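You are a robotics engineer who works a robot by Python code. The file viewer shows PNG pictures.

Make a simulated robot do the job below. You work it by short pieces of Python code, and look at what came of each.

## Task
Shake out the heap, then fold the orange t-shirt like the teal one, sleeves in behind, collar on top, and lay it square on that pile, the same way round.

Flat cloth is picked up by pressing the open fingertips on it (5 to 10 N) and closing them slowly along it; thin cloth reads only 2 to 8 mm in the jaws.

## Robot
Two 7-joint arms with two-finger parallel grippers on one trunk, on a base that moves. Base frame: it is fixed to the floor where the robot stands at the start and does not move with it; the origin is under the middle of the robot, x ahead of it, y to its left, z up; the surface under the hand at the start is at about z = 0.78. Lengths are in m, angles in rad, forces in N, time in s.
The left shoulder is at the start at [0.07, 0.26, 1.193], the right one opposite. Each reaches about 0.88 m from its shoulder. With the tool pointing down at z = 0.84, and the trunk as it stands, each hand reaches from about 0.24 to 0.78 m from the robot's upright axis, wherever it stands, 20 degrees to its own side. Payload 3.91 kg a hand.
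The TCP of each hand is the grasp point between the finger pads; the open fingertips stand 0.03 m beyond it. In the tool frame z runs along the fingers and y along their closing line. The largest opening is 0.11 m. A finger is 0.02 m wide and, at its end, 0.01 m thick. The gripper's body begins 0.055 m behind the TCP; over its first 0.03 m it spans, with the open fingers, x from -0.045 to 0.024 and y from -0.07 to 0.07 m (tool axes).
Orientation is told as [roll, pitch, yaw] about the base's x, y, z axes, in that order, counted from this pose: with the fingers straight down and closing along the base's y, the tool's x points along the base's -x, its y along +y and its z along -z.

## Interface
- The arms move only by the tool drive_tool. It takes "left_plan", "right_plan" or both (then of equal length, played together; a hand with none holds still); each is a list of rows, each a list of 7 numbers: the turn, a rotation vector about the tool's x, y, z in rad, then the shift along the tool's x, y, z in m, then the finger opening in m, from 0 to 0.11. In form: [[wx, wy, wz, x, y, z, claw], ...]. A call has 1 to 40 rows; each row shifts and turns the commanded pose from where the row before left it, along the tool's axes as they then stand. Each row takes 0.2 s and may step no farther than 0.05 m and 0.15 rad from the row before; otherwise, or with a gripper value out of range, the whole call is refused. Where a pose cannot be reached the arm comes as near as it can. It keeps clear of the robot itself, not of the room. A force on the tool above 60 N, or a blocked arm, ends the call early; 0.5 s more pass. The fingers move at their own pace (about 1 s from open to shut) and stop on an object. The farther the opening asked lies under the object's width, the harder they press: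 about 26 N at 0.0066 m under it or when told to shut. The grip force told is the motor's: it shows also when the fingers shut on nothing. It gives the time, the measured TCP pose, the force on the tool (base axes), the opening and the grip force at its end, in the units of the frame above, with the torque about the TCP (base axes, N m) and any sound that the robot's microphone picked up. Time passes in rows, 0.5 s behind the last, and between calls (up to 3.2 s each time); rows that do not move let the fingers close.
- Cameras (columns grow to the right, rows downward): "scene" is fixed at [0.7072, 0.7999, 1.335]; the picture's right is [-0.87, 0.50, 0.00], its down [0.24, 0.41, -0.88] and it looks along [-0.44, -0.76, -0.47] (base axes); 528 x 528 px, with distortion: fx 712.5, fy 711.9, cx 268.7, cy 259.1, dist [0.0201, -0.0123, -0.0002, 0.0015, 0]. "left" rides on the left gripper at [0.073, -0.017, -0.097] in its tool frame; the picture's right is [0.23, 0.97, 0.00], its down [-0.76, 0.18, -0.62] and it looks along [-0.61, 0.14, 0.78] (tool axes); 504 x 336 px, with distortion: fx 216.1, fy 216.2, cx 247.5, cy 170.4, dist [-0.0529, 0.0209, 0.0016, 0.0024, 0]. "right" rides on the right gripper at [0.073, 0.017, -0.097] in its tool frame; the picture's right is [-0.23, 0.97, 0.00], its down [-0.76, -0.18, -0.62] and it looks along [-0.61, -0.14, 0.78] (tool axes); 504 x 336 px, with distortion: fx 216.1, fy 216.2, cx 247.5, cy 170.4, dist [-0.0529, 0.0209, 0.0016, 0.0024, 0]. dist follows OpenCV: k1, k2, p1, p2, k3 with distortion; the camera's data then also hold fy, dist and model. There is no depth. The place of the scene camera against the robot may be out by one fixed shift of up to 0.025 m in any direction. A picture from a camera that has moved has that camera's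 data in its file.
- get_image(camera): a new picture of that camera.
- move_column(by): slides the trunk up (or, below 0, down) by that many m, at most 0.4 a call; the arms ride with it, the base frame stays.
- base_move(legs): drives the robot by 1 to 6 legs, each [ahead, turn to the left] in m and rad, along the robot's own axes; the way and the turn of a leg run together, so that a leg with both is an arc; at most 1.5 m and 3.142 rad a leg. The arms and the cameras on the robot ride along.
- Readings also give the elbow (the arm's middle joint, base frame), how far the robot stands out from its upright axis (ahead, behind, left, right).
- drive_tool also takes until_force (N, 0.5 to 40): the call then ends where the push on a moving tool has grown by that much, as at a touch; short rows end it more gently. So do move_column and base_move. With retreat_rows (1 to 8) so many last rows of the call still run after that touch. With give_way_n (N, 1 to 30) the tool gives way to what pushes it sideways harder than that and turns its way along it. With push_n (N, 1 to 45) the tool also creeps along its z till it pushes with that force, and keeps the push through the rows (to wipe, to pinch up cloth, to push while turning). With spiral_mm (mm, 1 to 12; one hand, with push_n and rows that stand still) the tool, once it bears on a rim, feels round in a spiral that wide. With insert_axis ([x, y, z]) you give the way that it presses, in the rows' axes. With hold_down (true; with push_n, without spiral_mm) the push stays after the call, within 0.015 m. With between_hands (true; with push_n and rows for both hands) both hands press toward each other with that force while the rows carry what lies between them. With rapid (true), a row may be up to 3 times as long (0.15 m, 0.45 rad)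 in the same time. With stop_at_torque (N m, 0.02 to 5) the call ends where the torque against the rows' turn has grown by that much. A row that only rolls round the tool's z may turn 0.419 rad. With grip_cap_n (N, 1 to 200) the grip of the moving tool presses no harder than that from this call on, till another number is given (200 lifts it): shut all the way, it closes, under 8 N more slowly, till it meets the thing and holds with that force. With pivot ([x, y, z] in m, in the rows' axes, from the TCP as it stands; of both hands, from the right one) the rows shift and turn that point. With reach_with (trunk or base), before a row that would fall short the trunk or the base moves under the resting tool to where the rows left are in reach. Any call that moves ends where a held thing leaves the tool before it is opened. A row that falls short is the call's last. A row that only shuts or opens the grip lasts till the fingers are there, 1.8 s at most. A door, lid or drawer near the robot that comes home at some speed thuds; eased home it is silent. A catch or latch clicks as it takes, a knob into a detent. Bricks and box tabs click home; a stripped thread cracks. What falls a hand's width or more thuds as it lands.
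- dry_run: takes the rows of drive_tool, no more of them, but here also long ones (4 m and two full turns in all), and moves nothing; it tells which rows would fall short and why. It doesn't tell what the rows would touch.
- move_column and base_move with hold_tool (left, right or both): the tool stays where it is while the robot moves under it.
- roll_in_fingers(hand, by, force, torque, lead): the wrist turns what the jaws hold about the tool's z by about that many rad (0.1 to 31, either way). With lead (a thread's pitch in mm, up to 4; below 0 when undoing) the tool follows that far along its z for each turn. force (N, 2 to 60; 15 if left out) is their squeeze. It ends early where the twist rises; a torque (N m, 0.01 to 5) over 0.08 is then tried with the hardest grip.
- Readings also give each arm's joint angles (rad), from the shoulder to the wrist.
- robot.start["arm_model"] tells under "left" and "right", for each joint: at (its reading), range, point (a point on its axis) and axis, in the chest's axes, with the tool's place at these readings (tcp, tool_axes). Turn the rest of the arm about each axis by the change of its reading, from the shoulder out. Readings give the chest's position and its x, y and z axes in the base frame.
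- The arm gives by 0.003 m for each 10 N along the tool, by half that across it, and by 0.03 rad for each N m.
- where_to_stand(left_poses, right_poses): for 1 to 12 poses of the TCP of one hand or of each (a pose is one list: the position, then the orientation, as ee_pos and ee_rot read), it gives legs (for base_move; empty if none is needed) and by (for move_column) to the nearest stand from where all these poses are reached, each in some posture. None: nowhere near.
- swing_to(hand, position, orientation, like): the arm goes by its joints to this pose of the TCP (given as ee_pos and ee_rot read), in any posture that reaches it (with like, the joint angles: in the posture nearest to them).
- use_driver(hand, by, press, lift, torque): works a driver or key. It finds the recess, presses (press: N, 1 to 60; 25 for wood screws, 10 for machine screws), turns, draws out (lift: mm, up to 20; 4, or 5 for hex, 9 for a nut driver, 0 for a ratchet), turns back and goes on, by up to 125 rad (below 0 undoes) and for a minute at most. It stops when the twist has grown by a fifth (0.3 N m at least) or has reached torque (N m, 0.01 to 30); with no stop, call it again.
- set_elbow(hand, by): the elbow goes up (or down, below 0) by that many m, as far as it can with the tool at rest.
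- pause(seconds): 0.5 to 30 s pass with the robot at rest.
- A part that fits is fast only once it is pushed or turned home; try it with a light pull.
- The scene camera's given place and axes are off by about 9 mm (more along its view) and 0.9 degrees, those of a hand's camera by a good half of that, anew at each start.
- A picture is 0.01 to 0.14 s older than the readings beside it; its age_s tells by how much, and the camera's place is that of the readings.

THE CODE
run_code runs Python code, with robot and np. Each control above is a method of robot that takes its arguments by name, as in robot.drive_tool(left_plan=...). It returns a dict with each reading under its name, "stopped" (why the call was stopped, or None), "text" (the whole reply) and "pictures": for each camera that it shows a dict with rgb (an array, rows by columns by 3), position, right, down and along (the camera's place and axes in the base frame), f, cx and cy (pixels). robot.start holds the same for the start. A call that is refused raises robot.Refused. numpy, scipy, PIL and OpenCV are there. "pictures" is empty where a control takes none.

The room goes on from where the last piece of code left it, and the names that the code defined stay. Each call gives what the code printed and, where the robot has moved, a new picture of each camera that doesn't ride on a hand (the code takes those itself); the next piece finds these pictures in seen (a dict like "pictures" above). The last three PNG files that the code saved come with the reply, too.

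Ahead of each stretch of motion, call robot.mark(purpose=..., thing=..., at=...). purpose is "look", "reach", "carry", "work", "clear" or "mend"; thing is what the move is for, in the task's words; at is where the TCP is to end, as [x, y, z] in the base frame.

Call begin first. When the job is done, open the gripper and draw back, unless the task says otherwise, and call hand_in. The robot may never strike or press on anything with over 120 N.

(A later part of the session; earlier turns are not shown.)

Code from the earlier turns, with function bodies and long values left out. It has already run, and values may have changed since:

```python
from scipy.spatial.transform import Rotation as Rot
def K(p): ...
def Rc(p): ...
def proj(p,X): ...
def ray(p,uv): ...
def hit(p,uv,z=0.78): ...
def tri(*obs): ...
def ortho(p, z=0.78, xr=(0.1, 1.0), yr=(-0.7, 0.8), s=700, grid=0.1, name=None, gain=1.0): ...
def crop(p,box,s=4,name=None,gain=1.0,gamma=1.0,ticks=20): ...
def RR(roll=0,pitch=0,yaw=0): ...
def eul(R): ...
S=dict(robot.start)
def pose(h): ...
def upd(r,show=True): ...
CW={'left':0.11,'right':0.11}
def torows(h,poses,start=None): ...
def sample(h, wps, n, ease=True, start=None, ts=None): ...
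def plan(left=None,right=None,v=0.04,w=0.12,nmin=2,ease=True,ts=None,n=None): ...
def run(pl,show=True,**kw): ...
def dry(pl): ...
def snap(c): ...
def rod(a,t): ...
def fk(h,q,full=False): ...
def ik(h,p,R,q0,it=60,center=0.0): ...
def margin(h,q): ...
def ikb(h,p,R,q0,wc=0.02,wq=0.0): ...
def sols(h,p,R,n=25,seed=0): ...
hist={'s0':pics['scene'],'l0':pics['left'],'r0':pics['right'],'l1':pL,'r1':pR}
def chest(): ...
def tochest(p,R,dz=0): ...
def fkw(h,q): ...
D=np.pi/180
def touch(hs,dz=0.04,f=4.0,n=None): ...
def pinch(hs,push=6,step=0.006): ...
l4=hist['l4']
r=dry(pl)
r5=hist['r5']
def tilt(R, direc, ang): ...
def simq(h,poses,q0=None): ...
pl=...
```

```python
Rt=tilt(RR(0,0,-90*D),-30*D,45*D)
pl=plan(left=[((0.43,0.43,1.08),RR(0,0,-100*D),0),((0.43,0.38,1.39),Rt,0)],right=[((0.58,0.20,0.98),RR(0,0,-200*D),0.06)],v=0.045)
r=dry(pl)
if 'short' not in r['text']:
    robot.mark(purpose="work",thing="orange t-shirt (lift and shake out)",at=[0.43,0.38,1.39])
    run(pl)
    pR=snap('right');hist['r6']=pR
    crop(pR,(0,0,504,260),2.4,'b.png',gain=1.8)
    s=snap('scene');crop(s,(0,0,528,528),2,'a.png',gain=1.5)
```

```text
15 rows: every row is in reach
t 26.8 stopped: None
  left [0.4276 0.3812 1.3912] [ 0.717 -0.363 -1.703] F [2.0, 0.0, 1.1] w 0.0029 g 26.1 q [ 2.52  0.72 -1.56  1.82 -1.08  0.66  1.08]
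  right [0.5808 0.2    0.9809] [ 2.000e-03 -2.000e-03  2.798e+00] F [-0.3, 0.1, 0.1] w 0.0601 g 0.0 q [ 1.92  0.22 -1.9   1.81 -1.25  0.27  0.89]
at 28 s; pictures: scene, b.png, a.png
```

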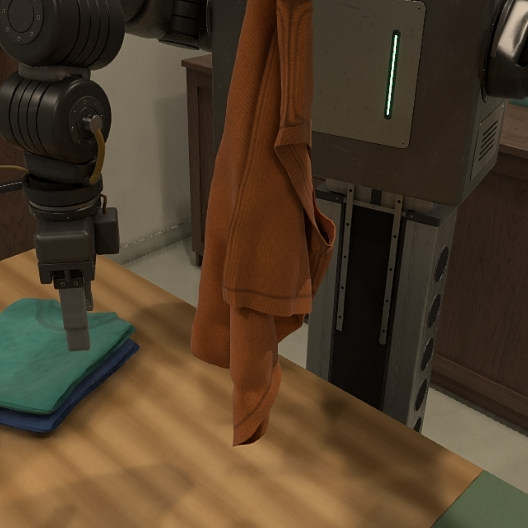

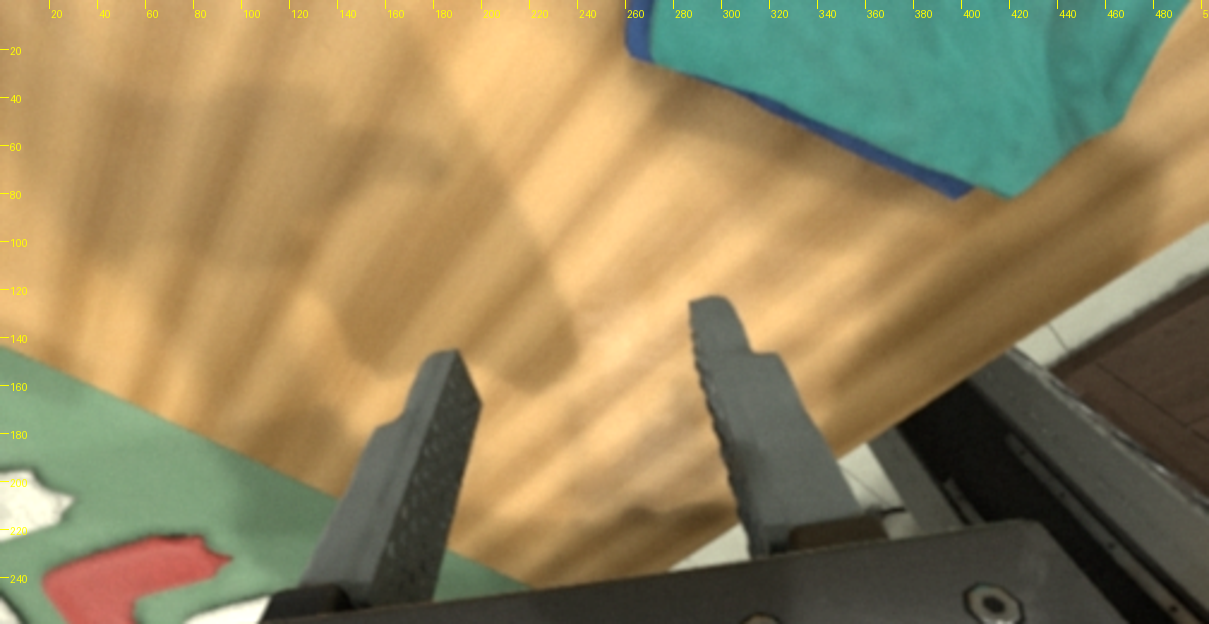

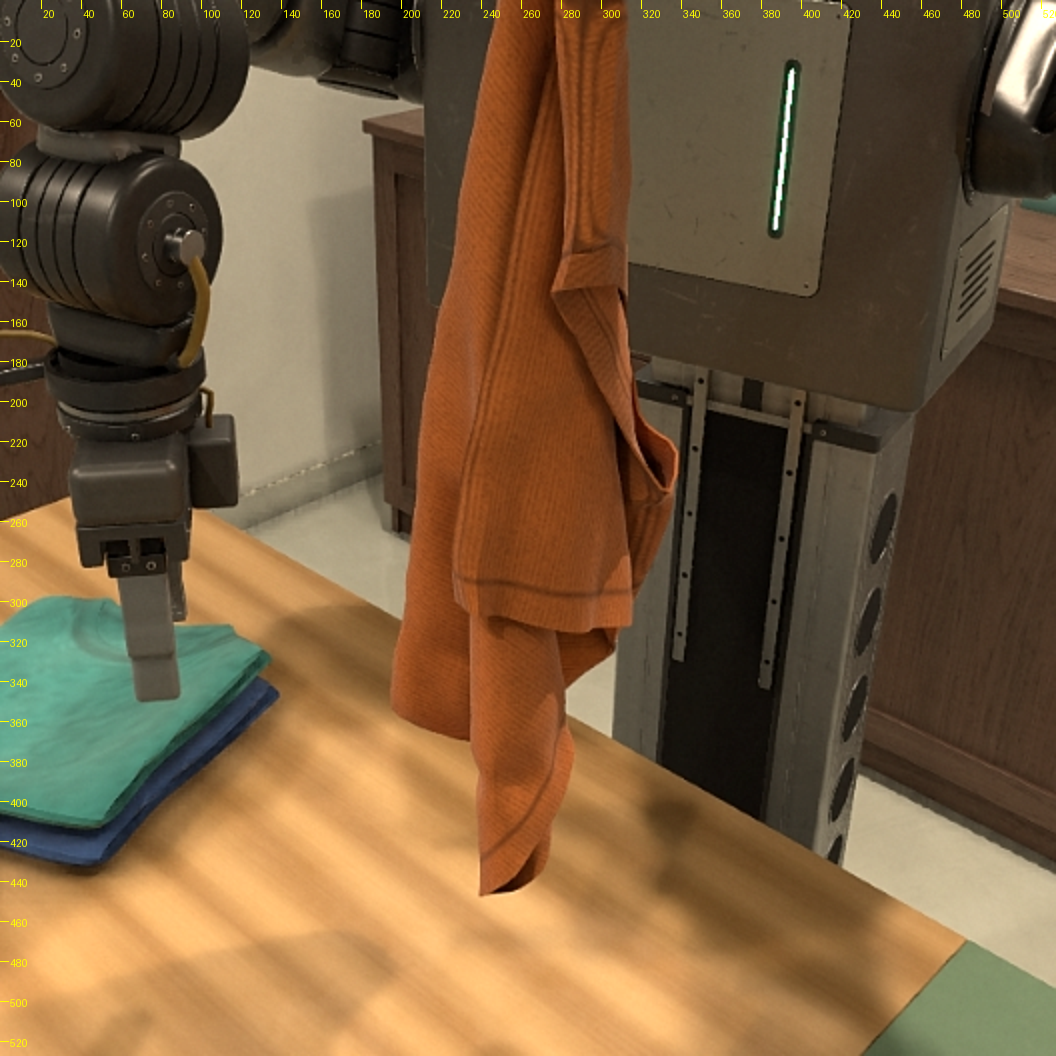

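```python
s6=s;hist['s6']=s
crop(s,(180,200,350,460),4.5,'a.png',gain=2.0,ticks=10)
crop(s,(200,0,350,260),4.5,'b.png',gain=2.0,ticks=10)
pL=snap('left');hist['l6']=pL;crop(pL,(0,0,504,260),2.4,'c.png',gain=1.6)
```

```text
at 29 s; pictures: a.png, b.png, c.png
```

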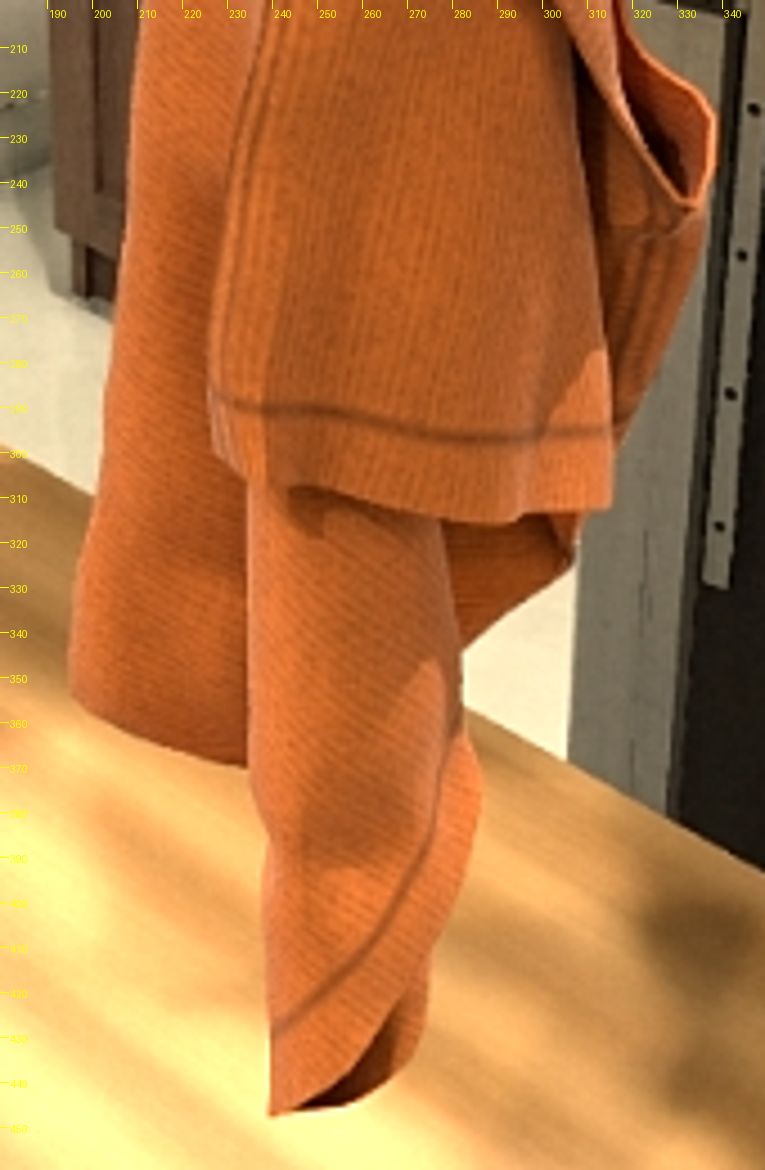

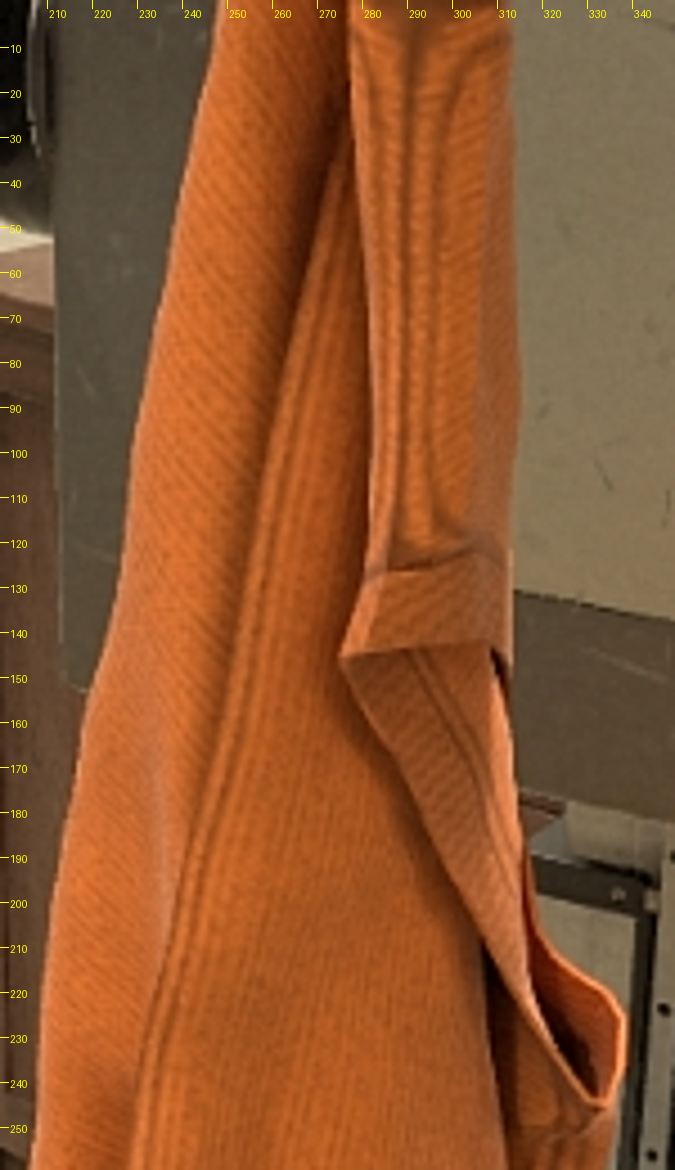

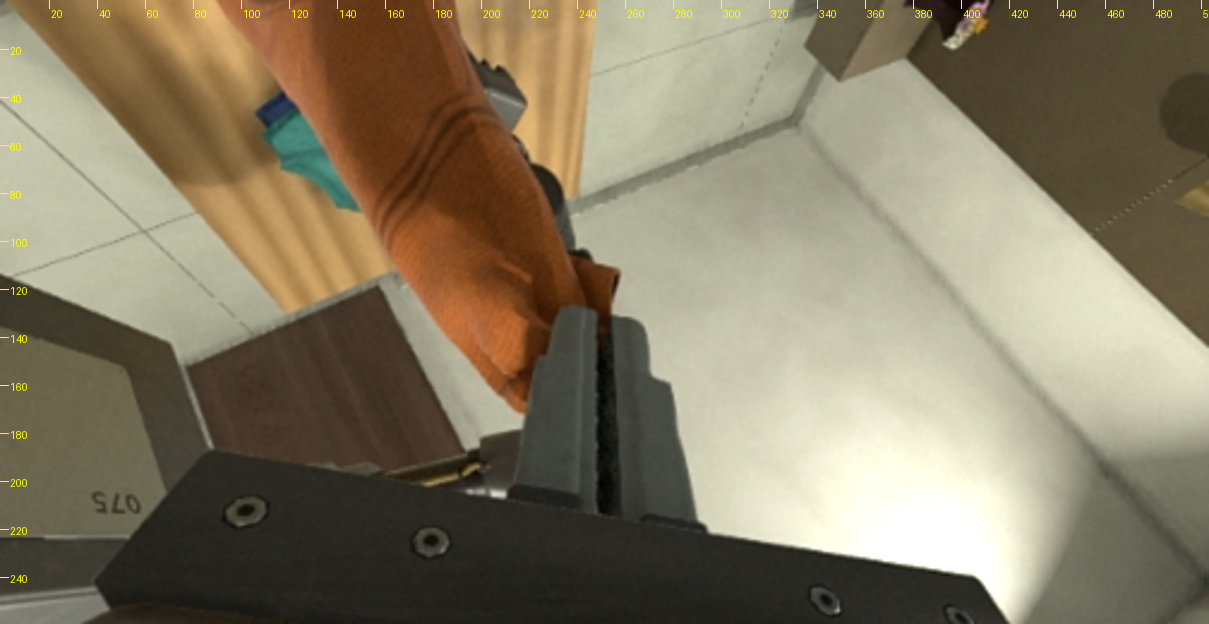

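```python
d=ray(s6,(233,303))
for t in (0.52,0.55,0.58,0.61): print(np.round(s6['position']+d*t,3))
Ra=tilt(RR(0,0,-225*D),135*D,60*D)
pl=plan(right=[((0.565,0.265,1.075),Ra,0.06)],w=0.13)
r=dry(pl)
o=simq('right',sample('right',[((0.565,0.265,1.075),Ra,0.06),((0.47,0.36,1.03),Ra,0.06)],8)); print([(np.round(q,2),round(e,4)) for q,e in o][-4:])
if 'short' not in r['text']:
    robot.mark(purpose="reach",thing="hem corner of the orange t-shirt",at=[0.565,0.265,1.075])
    run(pl)
    pR=snap('right');hist['r7']=pR;s=snap('scene');hist['s7']=s
    crop(pR,(0,0,504,260),2.4,'b.png',gain=1.8)
```

```text
[0.509 0.405 1.061]
[0.498 0.382 1.045]
[0.486 0.359 1.03 ]
[0.475 0.336 1.014]
12 rows: every row is in reach
[(array([ 1.64,  0.57, -1.53,  1.72, -0.78,  0.6 ,  1.16]), np.float64(0.0)), (array([ 1.54,  0.53, -1.45,  1.71, -0.74,  0.54,  1.2 ]), np.float64(0.0)), (array([ 1.48,  0.4 , -1.43,  1.71, -0.73,  0.41,  1.23]), np.float64(0.0)), (array([ 1.44,  0.3 , -1.43,  1.68, -0.72,  0.31,  1.24]), np.float64(0.0))]
t 31.7 stopped: None
  left [0.4282 0.3814 1.3902] [ 0.719 -0.365 -1.703] F [2.4, 0.2, 1.1] w 0.0029 g 25.4 q [ 2.52  0.72 -1.56  1.82 -1.08  0.65  1.09]
  right [0.5651 0.2659 1.0739] [ 0.003 -1.04   2.353] F [-0.3, 0.0, -0.1] w 0.0601 g 0.0 q [ 1.56  0.57 -1.45  1.72 -0.76  0.58  1.19]
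at 32 s; pictures: scene, b.png
```

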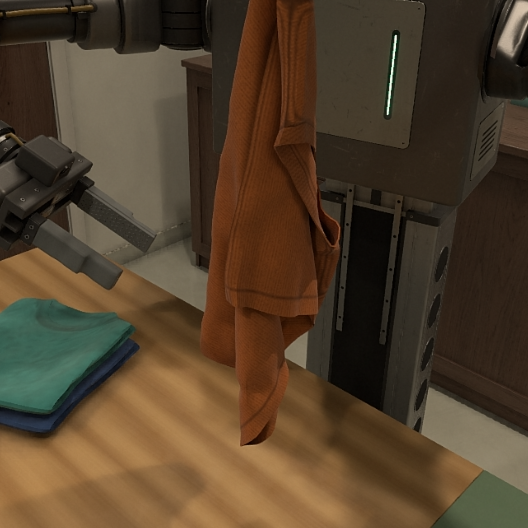

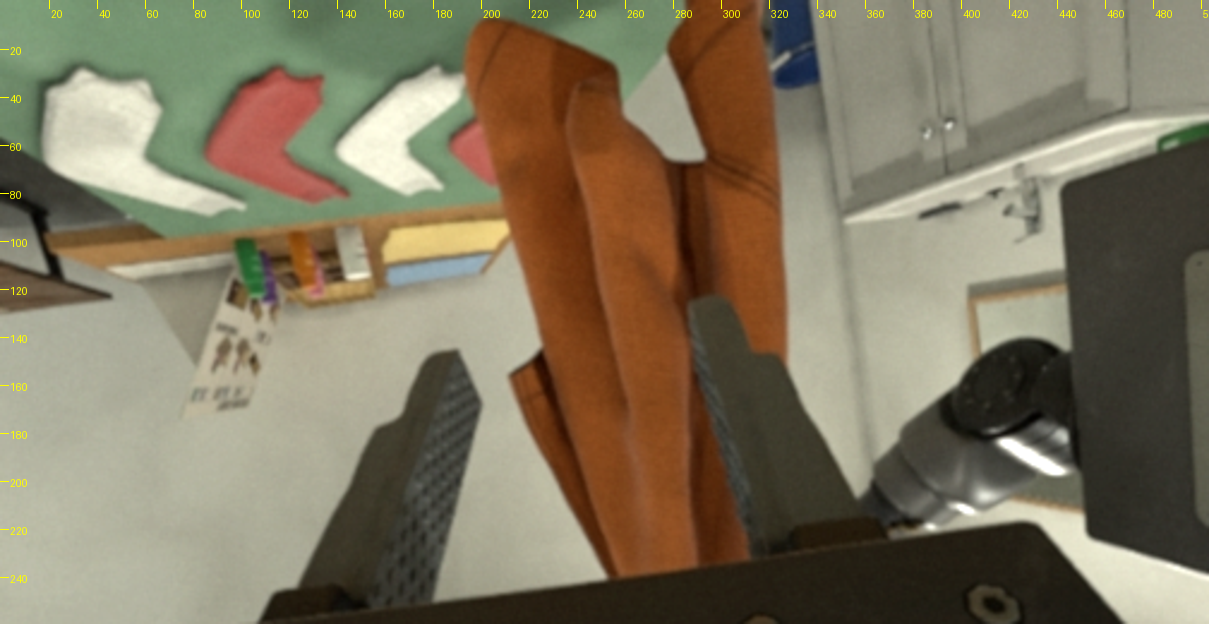

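```python
r7,s7=hist['r7'],hist['s7']
crop(r7,(170,0,350,250),4.5,'a.png',gain=2.2,ticks=10)
crop(s7,(180,200,350,460),4.3,'b.png',gain=2.0,ticks=10)
print('H1',tri((r7,(212,156)),(s7,(237,306))))
print('H1 stitch',tri((r7,(216,167)),(s7,(238,291))))
print('low',tri((r7,(203,8)),(s7,(241,445))))
print('panel right',tri((r7,(212,156)),(s7,(317,313))))
# epipolar lines
for uv in [(237,306),(227,298),(317,313),(295,316),(241,445),(203,352)]:
    d=ray(s7,uv); print(uv,[ (np.round(s7['position']+d*t,3).tolist(),np.round(proj(r7,s7['position']+d*t)).tolist()) for t in (0.52,0.56,0.6,0.64,0.68)])
```

```text
H1 (array([0.50869982, 0.4120817 , 1.06610563]), [0.0031122351932070516, 0.0031122351932069726])
H1 stitch (array([0.5073192 , 0.41179078, 1.07959059]), [0.004410159675843768, 0.004410159675843713])
low (array([0.49435897, 0.38400394, 0.90235231]), [0.0008812614528416298, 0.0008812614528416319])
panel right (array([0.47677501, 0.46431994, 1.07255994]), [0.0024855028894586527, 0.0024855028894586843])
(237, 306) [([0.507, 0.407, 1.059], [212.0, 148.0]), ([0.492, 0.377, 1.038], [232.0, 125.0]), ([0.476, 0.346, 1.017], [255.0, 99.0]), ([0.461, 0.316, 0.996], [282.0, 69.0]), ([0.446, 0.286, 0.975], [312.0, 35.0])]
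(227, 298) [([0.512, 0.401, 1.064], [212.0, 153.0]), ([0.497, 0.37, 1.044], [232.0, 130.0]), ([0.482, 0.34, 1.023], [256.0, 103.0]), ([0.467, 0.309, 1.002], [284.0, 73.0]), ([0.452, 0.278, 0.981], [317.0, 37.0])]
(317, 313) [([0.458, 0.439, 1.055], [230.0, 142.0]), ([0.439, 0.411, 1.034], [248.0, 123.0]), ([0.42, 0.383, 1.012], [268.0, 102.0]), ([0.401, 0.355, 0.991], [290.0, 79.0]), ([0.382, 0.328, 0.969], [314.0, 55.0])]
(295, 316) [([0.473, 0.431, 1.053], [224.0, 142.0]), ([0.454, 0.403, 1.031], [243.0, 121.0]), ([0.436, 0.375, 1.01], [263.0, 99.0]), ([0.418, 0.346, 0.988], [286.0, 74.0]), ([0.4, 0.318, 0.966], [311.0, 47.0])]
(241, 445) [([0.534, 0.46, 0.981], [163.0, 98.0]), ([0.521, 0.434, 0.954], [175.0, 70.0]), ([0.507, 0.408, 0.927], [188.0, 39.0]), ([0.494, 0.382, 0.9], [203.0, 4.0]), ([0.481, 0.356, 0.872], [220.0, -36.0])]
(203, 352) [([0.538, 0.412, 1.033], [182.0, 131.0]), ([0.525, 0.382, 1.009], [199.0, 103.0]), ([0.512, 0.352, 0.986], [218.0, 71.0]), ([0.499, 0.323, 0.963], [242.0, 33.0]), ([0.486, 0.293, 0.94], [270.0, -12.0])]
at 32 s; pictures: a.png, b.png
```

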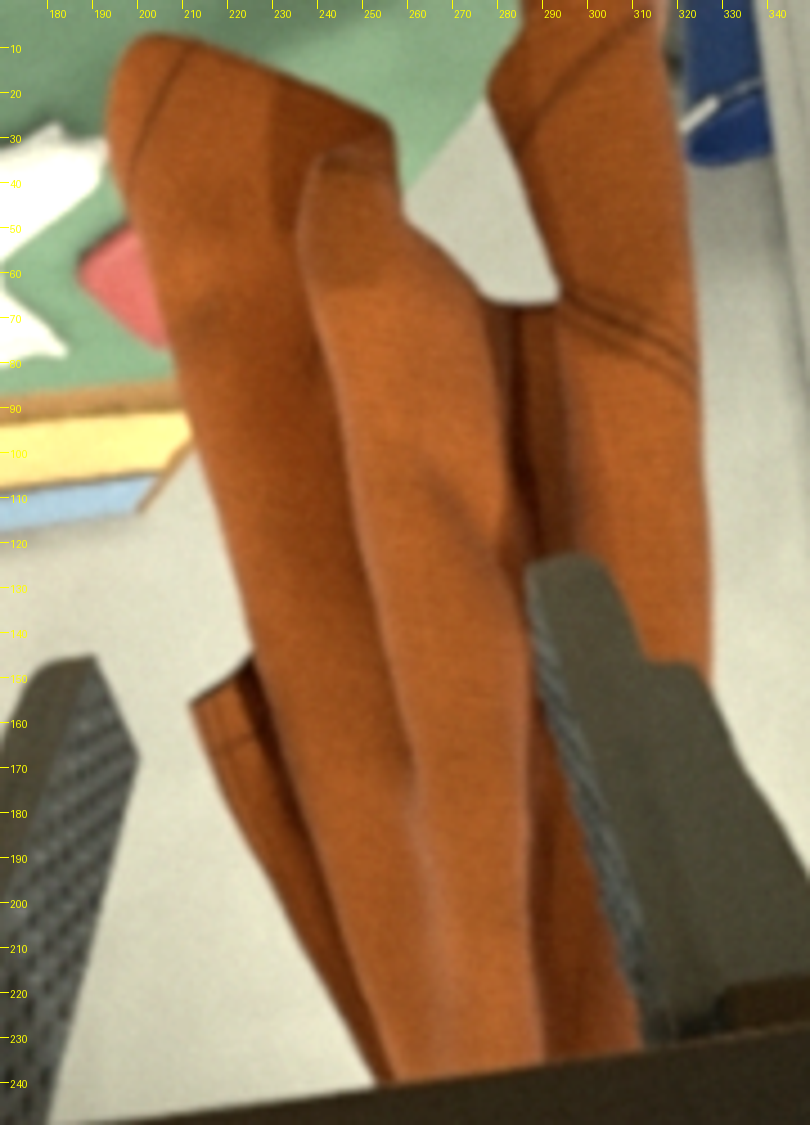

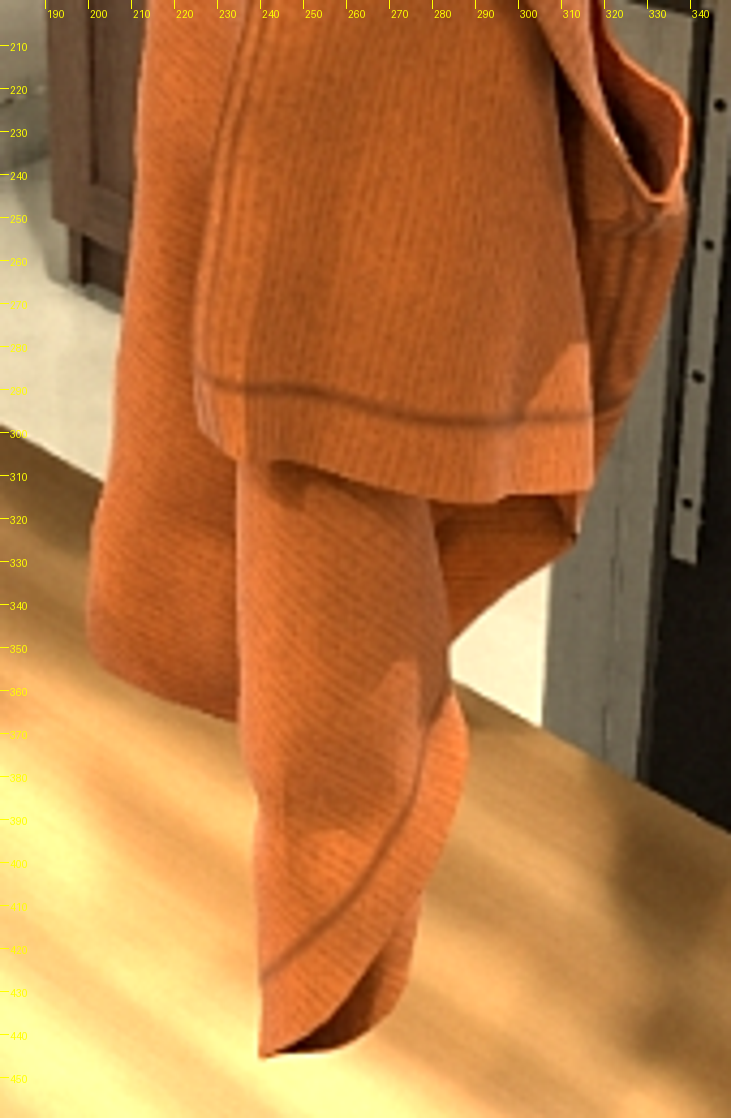

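```python
def Rz(a): return Rot.from_euler('z',a).as_matrix()
p,R=pose('left'); tip=p+0.025*R[:,2]
Rn=Rz(-55*D)@R; pn=tip-0.025*Rn[:,2]
pl=plan(left=[(pn,Rn,0)],w=0.11)
r=dry(pl)
if 'short' not in r['text']:
    robot.mark(purpose="work",thing="orange t-shirt (turn its hem corners to the right hand)",at=[float(x) for x in pn])
    run(pl)
```

```text
12 rows: every row is in reach
t 34.5 stopped: None
  left [0.4418 0.39   1.3908] [ 0.721 -0.365 -2.665] F [3.0, 1.5, 0.2] w 0.0029 g 26.5 q [ 2.53  0.47 -2.02  1.31 -0.91  1.53  0.02]
  right [0.5653 0.2654 1.0741] [ 2.000e-03 -1.040e+00  2.353e+00] F [0.1, 0.0, -0.1] w 0.0601 g 0.1 q [ 1.56  0.57 -1.45  1.72 -0.76  0.58  1.19]
at 35 s; pictures: scene
```

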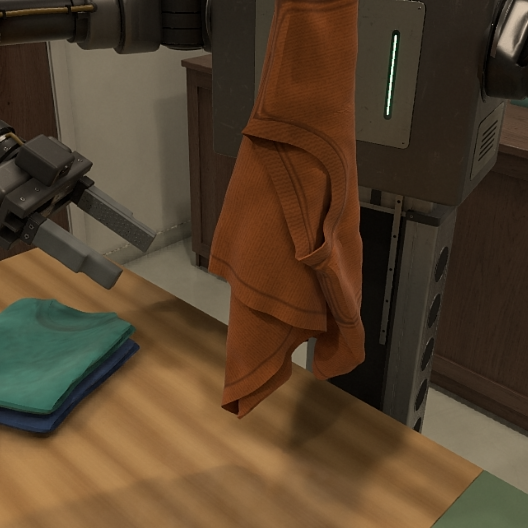

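```python
pR=snap('right');hist['r8']=pR;s=snap('scene');hist['s8']=s
crop(pR,(130,0,400,260),3.5,'b.png',gain=2.0,ticks=10)
crop(s,(150,0,380,480),2.4,'a.png',gain=1.9)
```

```text
at 35 s; pictures: b.png, a.png
```

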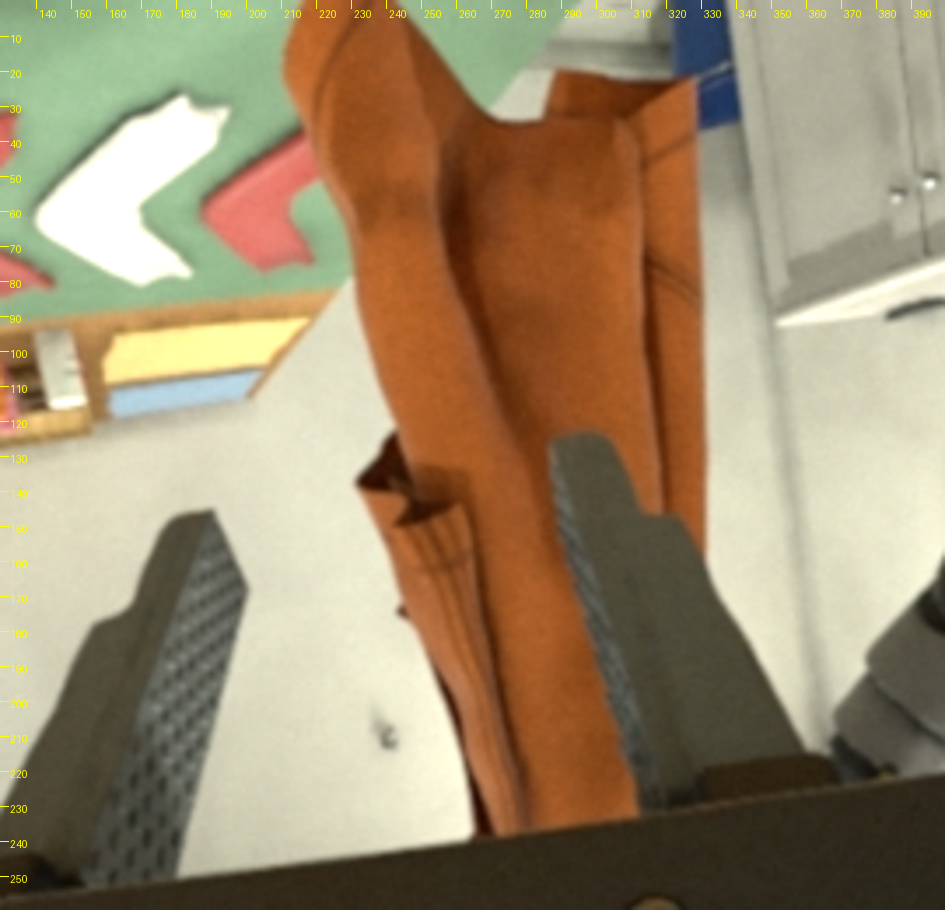

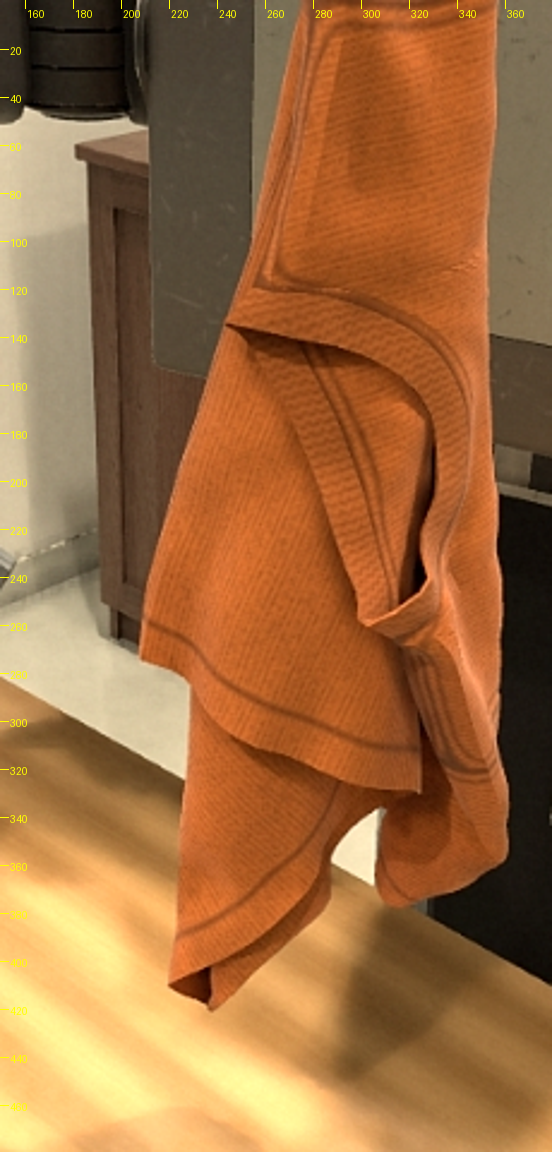

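```python
s8,r8=hist['s8'],hist['r8']
print(tip,proj(s8,[0.482,0.337,0.902]))
for uv in [(237,420),(220,410)]:
    d=ray(s8,uv); print(uv,[ (np.round(s8['position']+d*t,3).tolist(),np.round(proj(r8,s8['position']+d*t)).tolist()) for t in (0.62,0.65,0.68,0.71)])
print('H1',tri((r8,(245,149)),(s8,(208,274))))
Ra=tilt(RR(0,0,-230*D),130*D,55*D)
pl=plan(right=[((0.545,0.26,0.965),Ra,0.06)],v=0.035)
r=dry(pl)
if 'short' not in r['text']:
    robot.mark(purpose="reach",thing="lowest hem corner of the orange t-shirt",at=[0.545,0.26,0.965])
    run(pl)
    pR=snap('right');hist['r9']=pR;s=snap('scene');hist['s9']=s
    crop(pR,(130,0,400,260),3.5,'b.png',gain=2.0,ticks=10)
    crop(s,(170,300,340,450),6,'a.png',gain=1.9,ticks=10)
```

```text
[0.44363699 0.3725733  1.37262762] [229.49301986 408.65887081]
(237, 420) [([0.497, 0.382, 0.929], [206.0, 30.0]), ([0.487, 0.361, 0.909], [219.0, 2.0]), ([0.477, 0.341, 0.889], [234.0, -29.0]), ([0.466, 0.321, 0.87], [250.0, -64.0])]
(220, 410) [([0.507, 0.37, 0.935], [204.0, 29.0]), ([0.497, 0.349, 0.916], [218.0, -1.0]), ([0.488, 0.329, 0.897], [233.0, -34.0]), ([0.478, 0.308, 0.877], [251.0, -73.0])]
H1 (array([0.5024781 , 0.35102889, 1.0629745 ]), [0.0049526424858201, 0.004952642485820141])
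4 rows: every row is in reach
t 36.8 stopped: None
  left [0.4418 0.3903 1.3906] [ 0.721 -0.365 -2.663] F [3.2, 1.1, 0.2] w 0.0029 g 25.8 q [ 2.53  0.47 -2.02  1.31 -0.91  1.53  0.02]
  right [0.5443 0.2604 0.9648] [ 2.000e-03 -9.670e-01  2.265e+00] F [-0.2, 0.3, 0.3] w 0.0601 g 0.1 q [ 1.4   0.58 -1.55  1.8  -0.68  0.32  1.14]
at 37 s; pictures: scene, b.png, a.png
```

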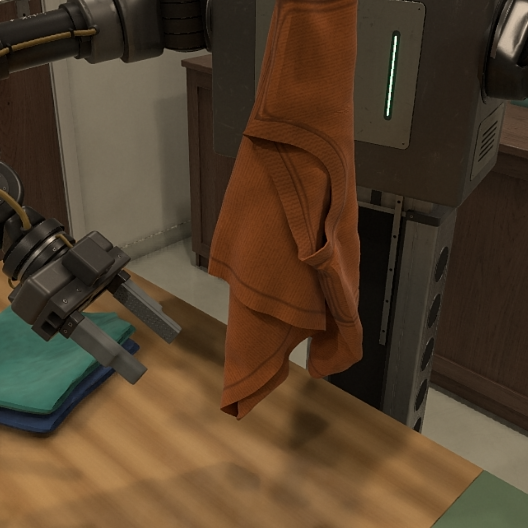

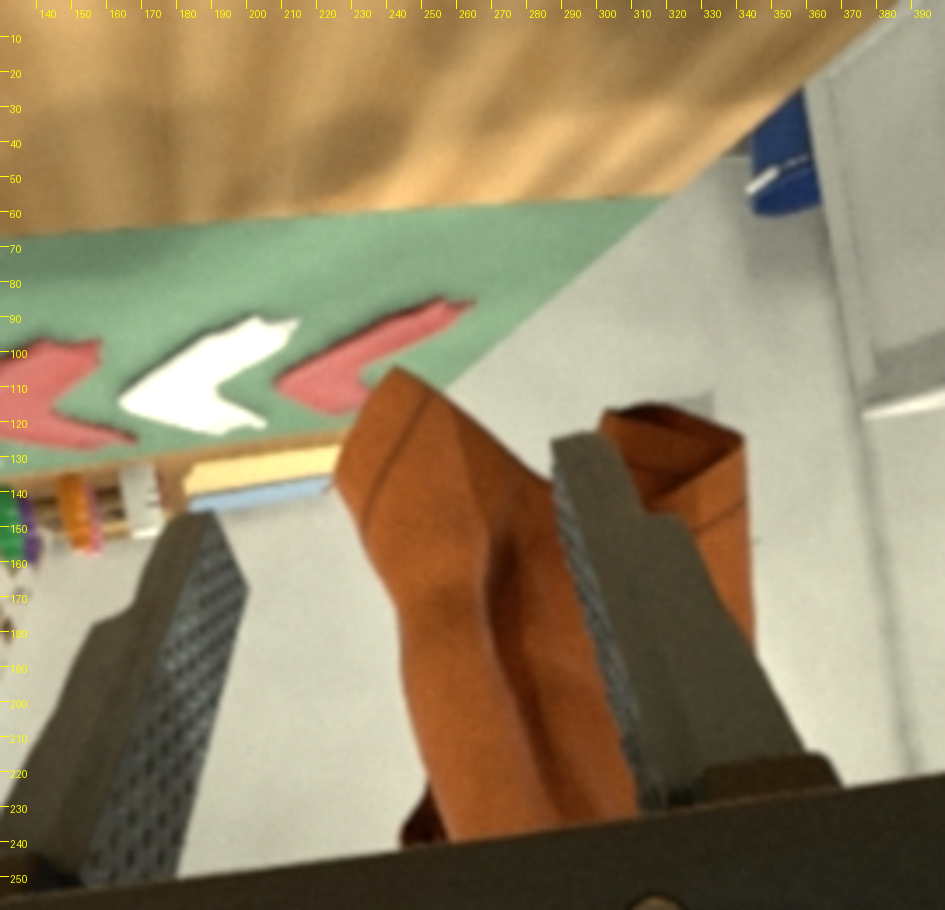

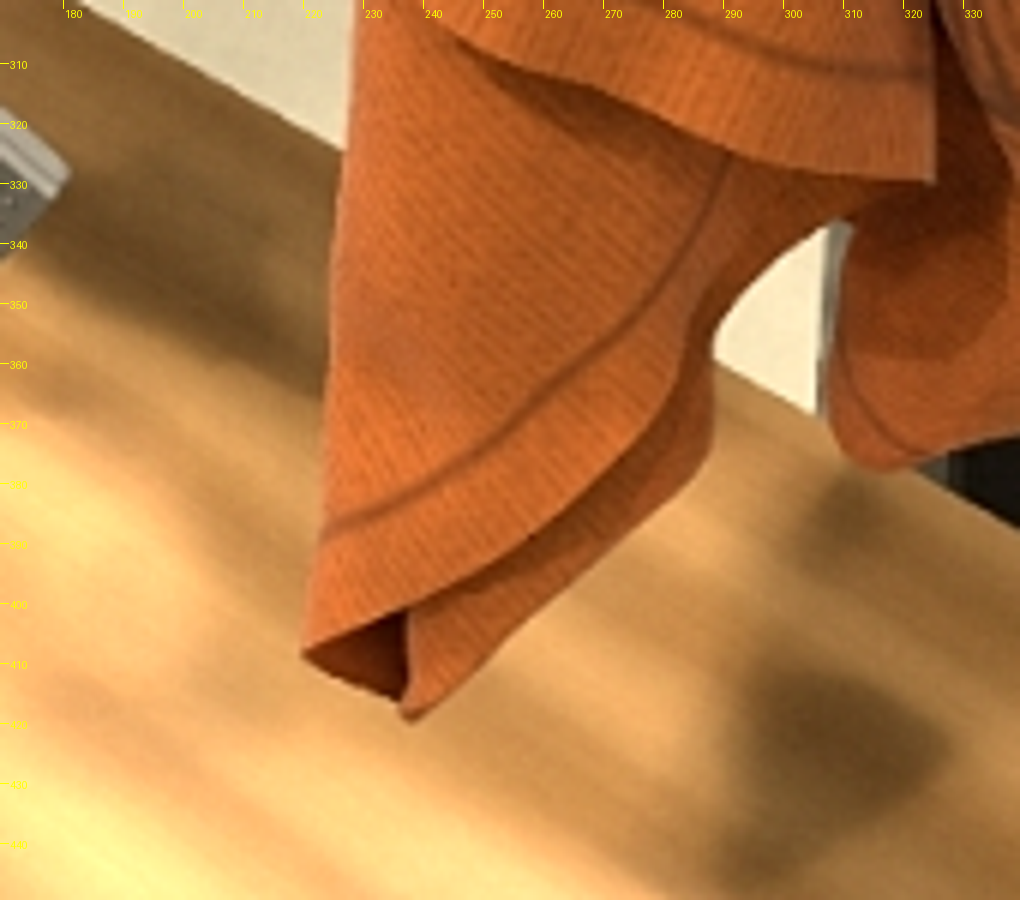

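```python
s9,r9=hist['s9'],hist['r9']
for a in [(242,104.5),(225.5,135)]:
    for b in [(238,420),(220,408.5)]: print(a,b,tri((r9,a),(s9,b)))
print('seam end',tri((r9,(287,138)),(s9,(288,378))))
print('r8-r9',tri((r9,(225.5,135)),(r8,(210.5,18))))
crop(r9,(210,90,310,190),9,'b.png',gain=2.6,ticks=10)
print(proj(s9,pose('right')[0]+pose('right')[1]@[0,0.035,0.03]),proj(s9,pose('right')[0]+pose('right')[1]@[0,-0.035,0.03]))
```

```text
(242, 104.5) (238, 420) (array([0.48017938, 0.35216312, 0.90125839]), [0.0017874812638071732, 0.001787481263807196])
(242, 104.5) (220, 408.5) (array([0.49044358, 0.33599519, 0.90645001]), [0.0012148664609437244, 0.001214866460943474])
(225.5, 135) (238, 420) (array([0.49322112, 0.37868431, 0.92763973]), [0.0024170251851954637, 0.00241702518519552])
(225.5, 135) (220, 408.5) (array([0.50190672, 0.36134844, 0.9304967 ]), [0.0018270832679847867, 0.0018270832679847164])
seam end (array([0.42790037, 0.3544889 , 0.93841656]), [0.008347441821939383, 0.008347441821939722])
r8-r9 (array([0.50484341, 0.35532783, 0.9322255 ]), [0.0011958748833383488, 0.0011958748833381919])
[172.24282321 330.94905672] [136.10140895 372.82986558]
at 37 s; pictures: b.png
```

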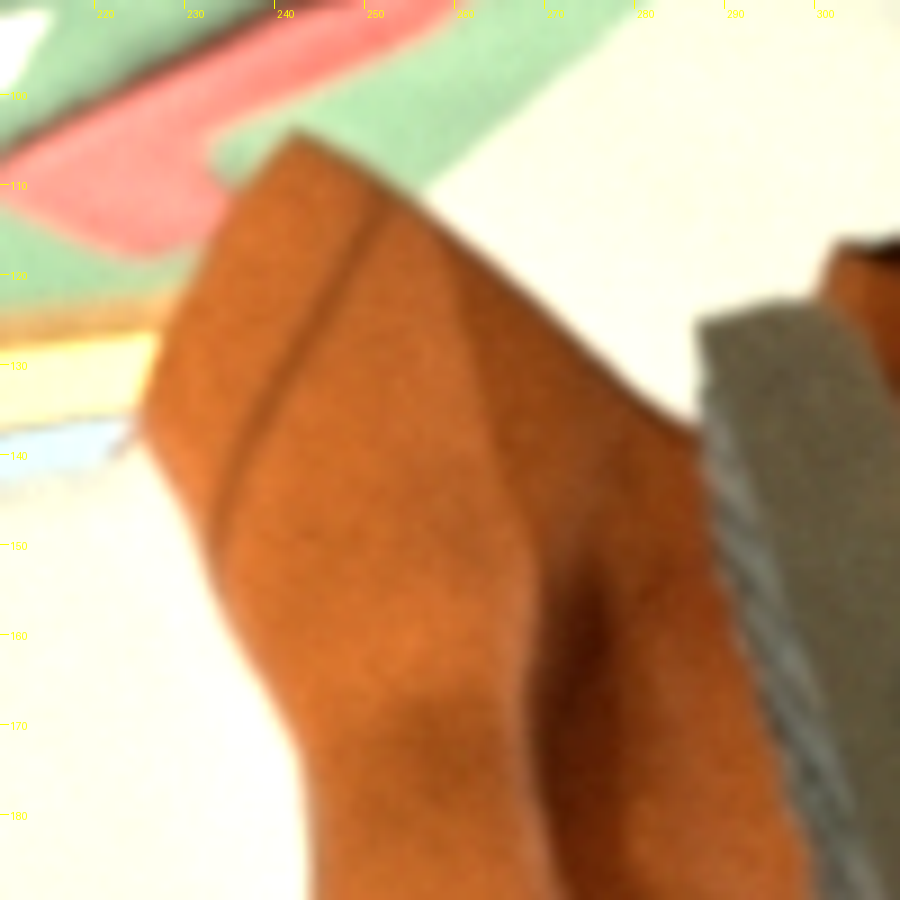

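```python
G=np.array([0.481,0.353,0.917]); z=Ra[:,2]
T=G-0.012*z
robot.mark(purpose="reach",thing="lowest hem corner of the orange t-shirt",at=[float(x) for x in T])
pl=plan(right=[(T-0.045*z,Ra,0.078),(T,Ra,0.075)],v=0.025)
run(pl)
s=snap('scene');pR=snap('right')
crop(pR,(130,40,400,260),3.5,'b.png',gain=2.0,ticks=10)
crop(s,(150,300,340,470),5,'a.png',gain=1.9,ticks=10)
```

```text
t 38.7 stopped: None
  left [0.4418 0.3904 1.3906] [ 0.721 -0.365 -2.663] F [2.8, 1.5, 0.1] w 0.0029 g 26.3 q [ 2.53  0.47 -2.02  1.31 -0.91  1.52  0.02]
  right [0.4876 0.3456 0.9237] [ 0.    -0.96   2.269] F [-0.1, -0.1, 0.4] w 0.075 g 0.0 q [ 1.33  0.32 -1.59  1.66 -0.62  0.19  1.14]
at 39 s; pictures: scene, b.png, a.png
```

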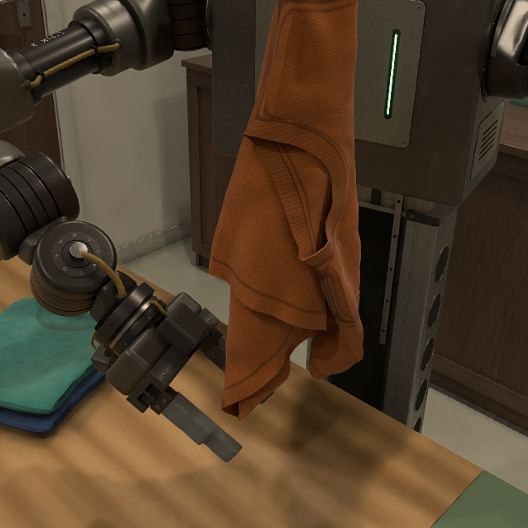

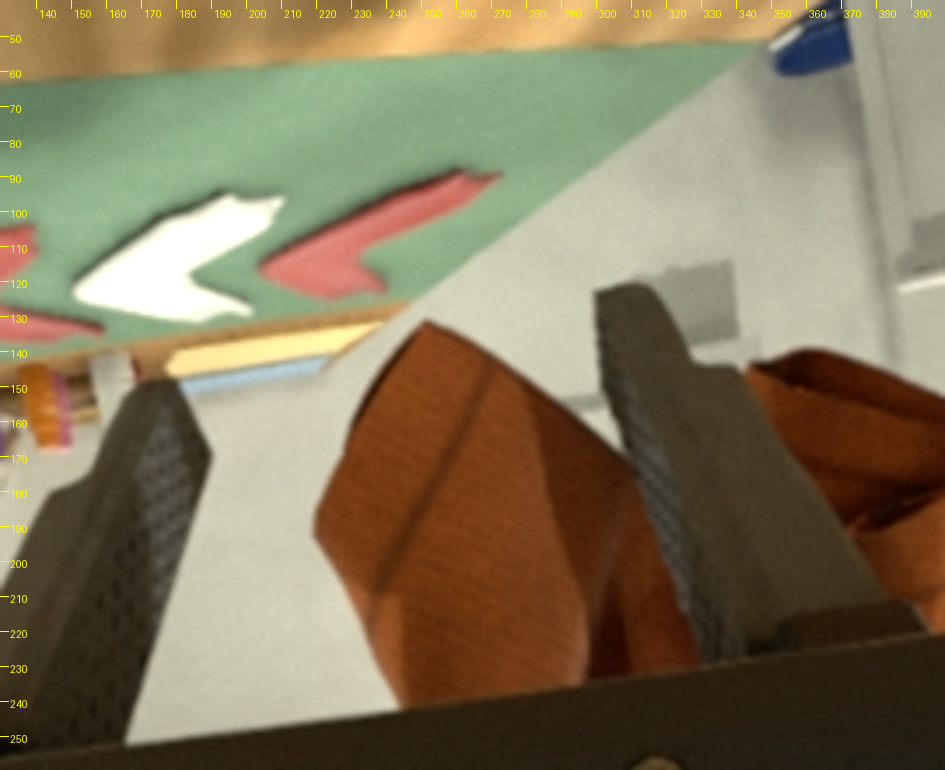

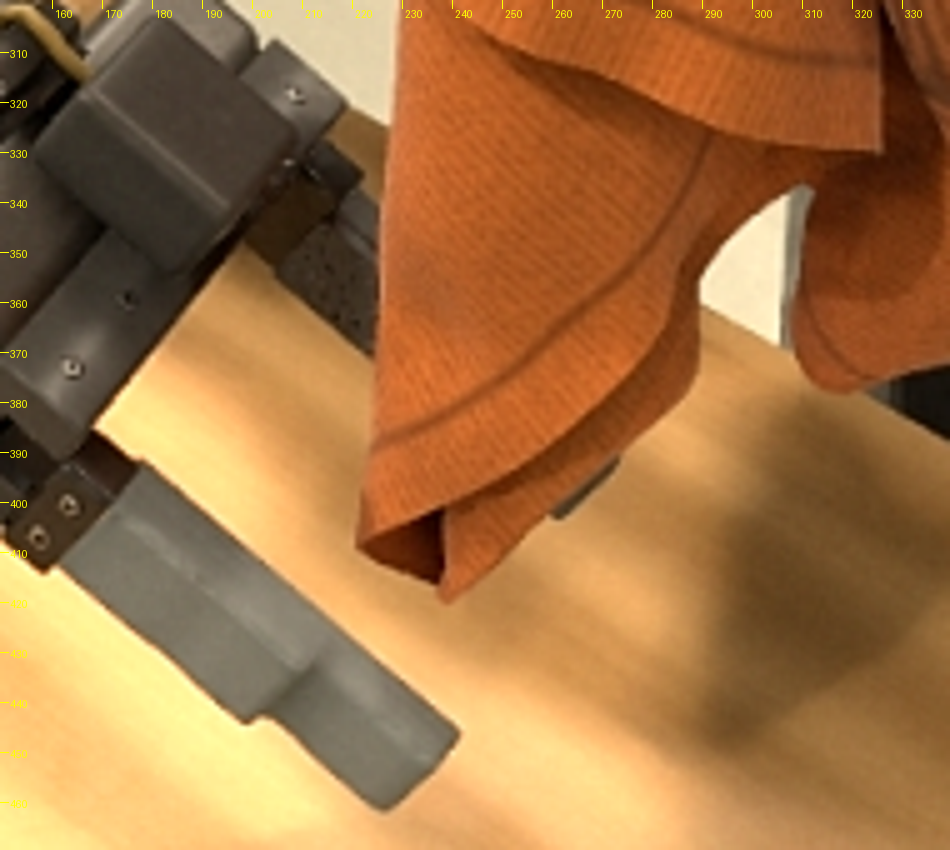

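```python
X,e=tri((r9,(242,104.5)),(pR,(251,131.5)),(s,(238.5,420)));p,R=pose('right');print(X,e,R.T@(X-p))
def grip(h,w0=None,w1=0.0,step=0.02,shift=(0,0,0)):
    w0=CW[h];n=max(1,int(np.ceil(abs(w0-w1)/step)));p,R=pose(h)
    return {h+'_plan':torows(h,[(p+np.array(shift)*(i+1)/n,R,w0+(w1-w0)*(i+1)/n) for i in range(n)])}
run(grip('right',shift=(0,0,0.003),step=0.015))
s=snap('scene');pR=snap('right')
crop(pR,(130,40,400,260),3.5,'b.png',gain=2.0,ticks=10)
crop(s,(150,300,340,470),5,'a.png',gain=1.9,ticks=10)
```

```text
[0.47900043 0.3516924  0.90186082] [0.000557323702147869, 0.0025242578587805153, 0.0029360759524869207] [0.01204348 0.0026708  0.02087682]
t 41.7 stopped: None
  left [0.4418 0.3904 1.3906] [ 0.721 -0.365 -2.663] F [2.7, 1.5, 0.1] w 0.0029 g 25.4 q [ 2.53  0.47 -2.02  1.31 -0.91  1.52  0.02]
  right [0.4877 0.3458 0.9271] [-2.000e-03 -9.530e-01  2.271e+00] F [-0.5, 0.0, -0.1] w 0.0034 g 26.2 q [ 1.34  0.32 -1.58  1.66 -0.64  0.18  1.15]
at 42 s; pictures: scene, b.png, a.png
```

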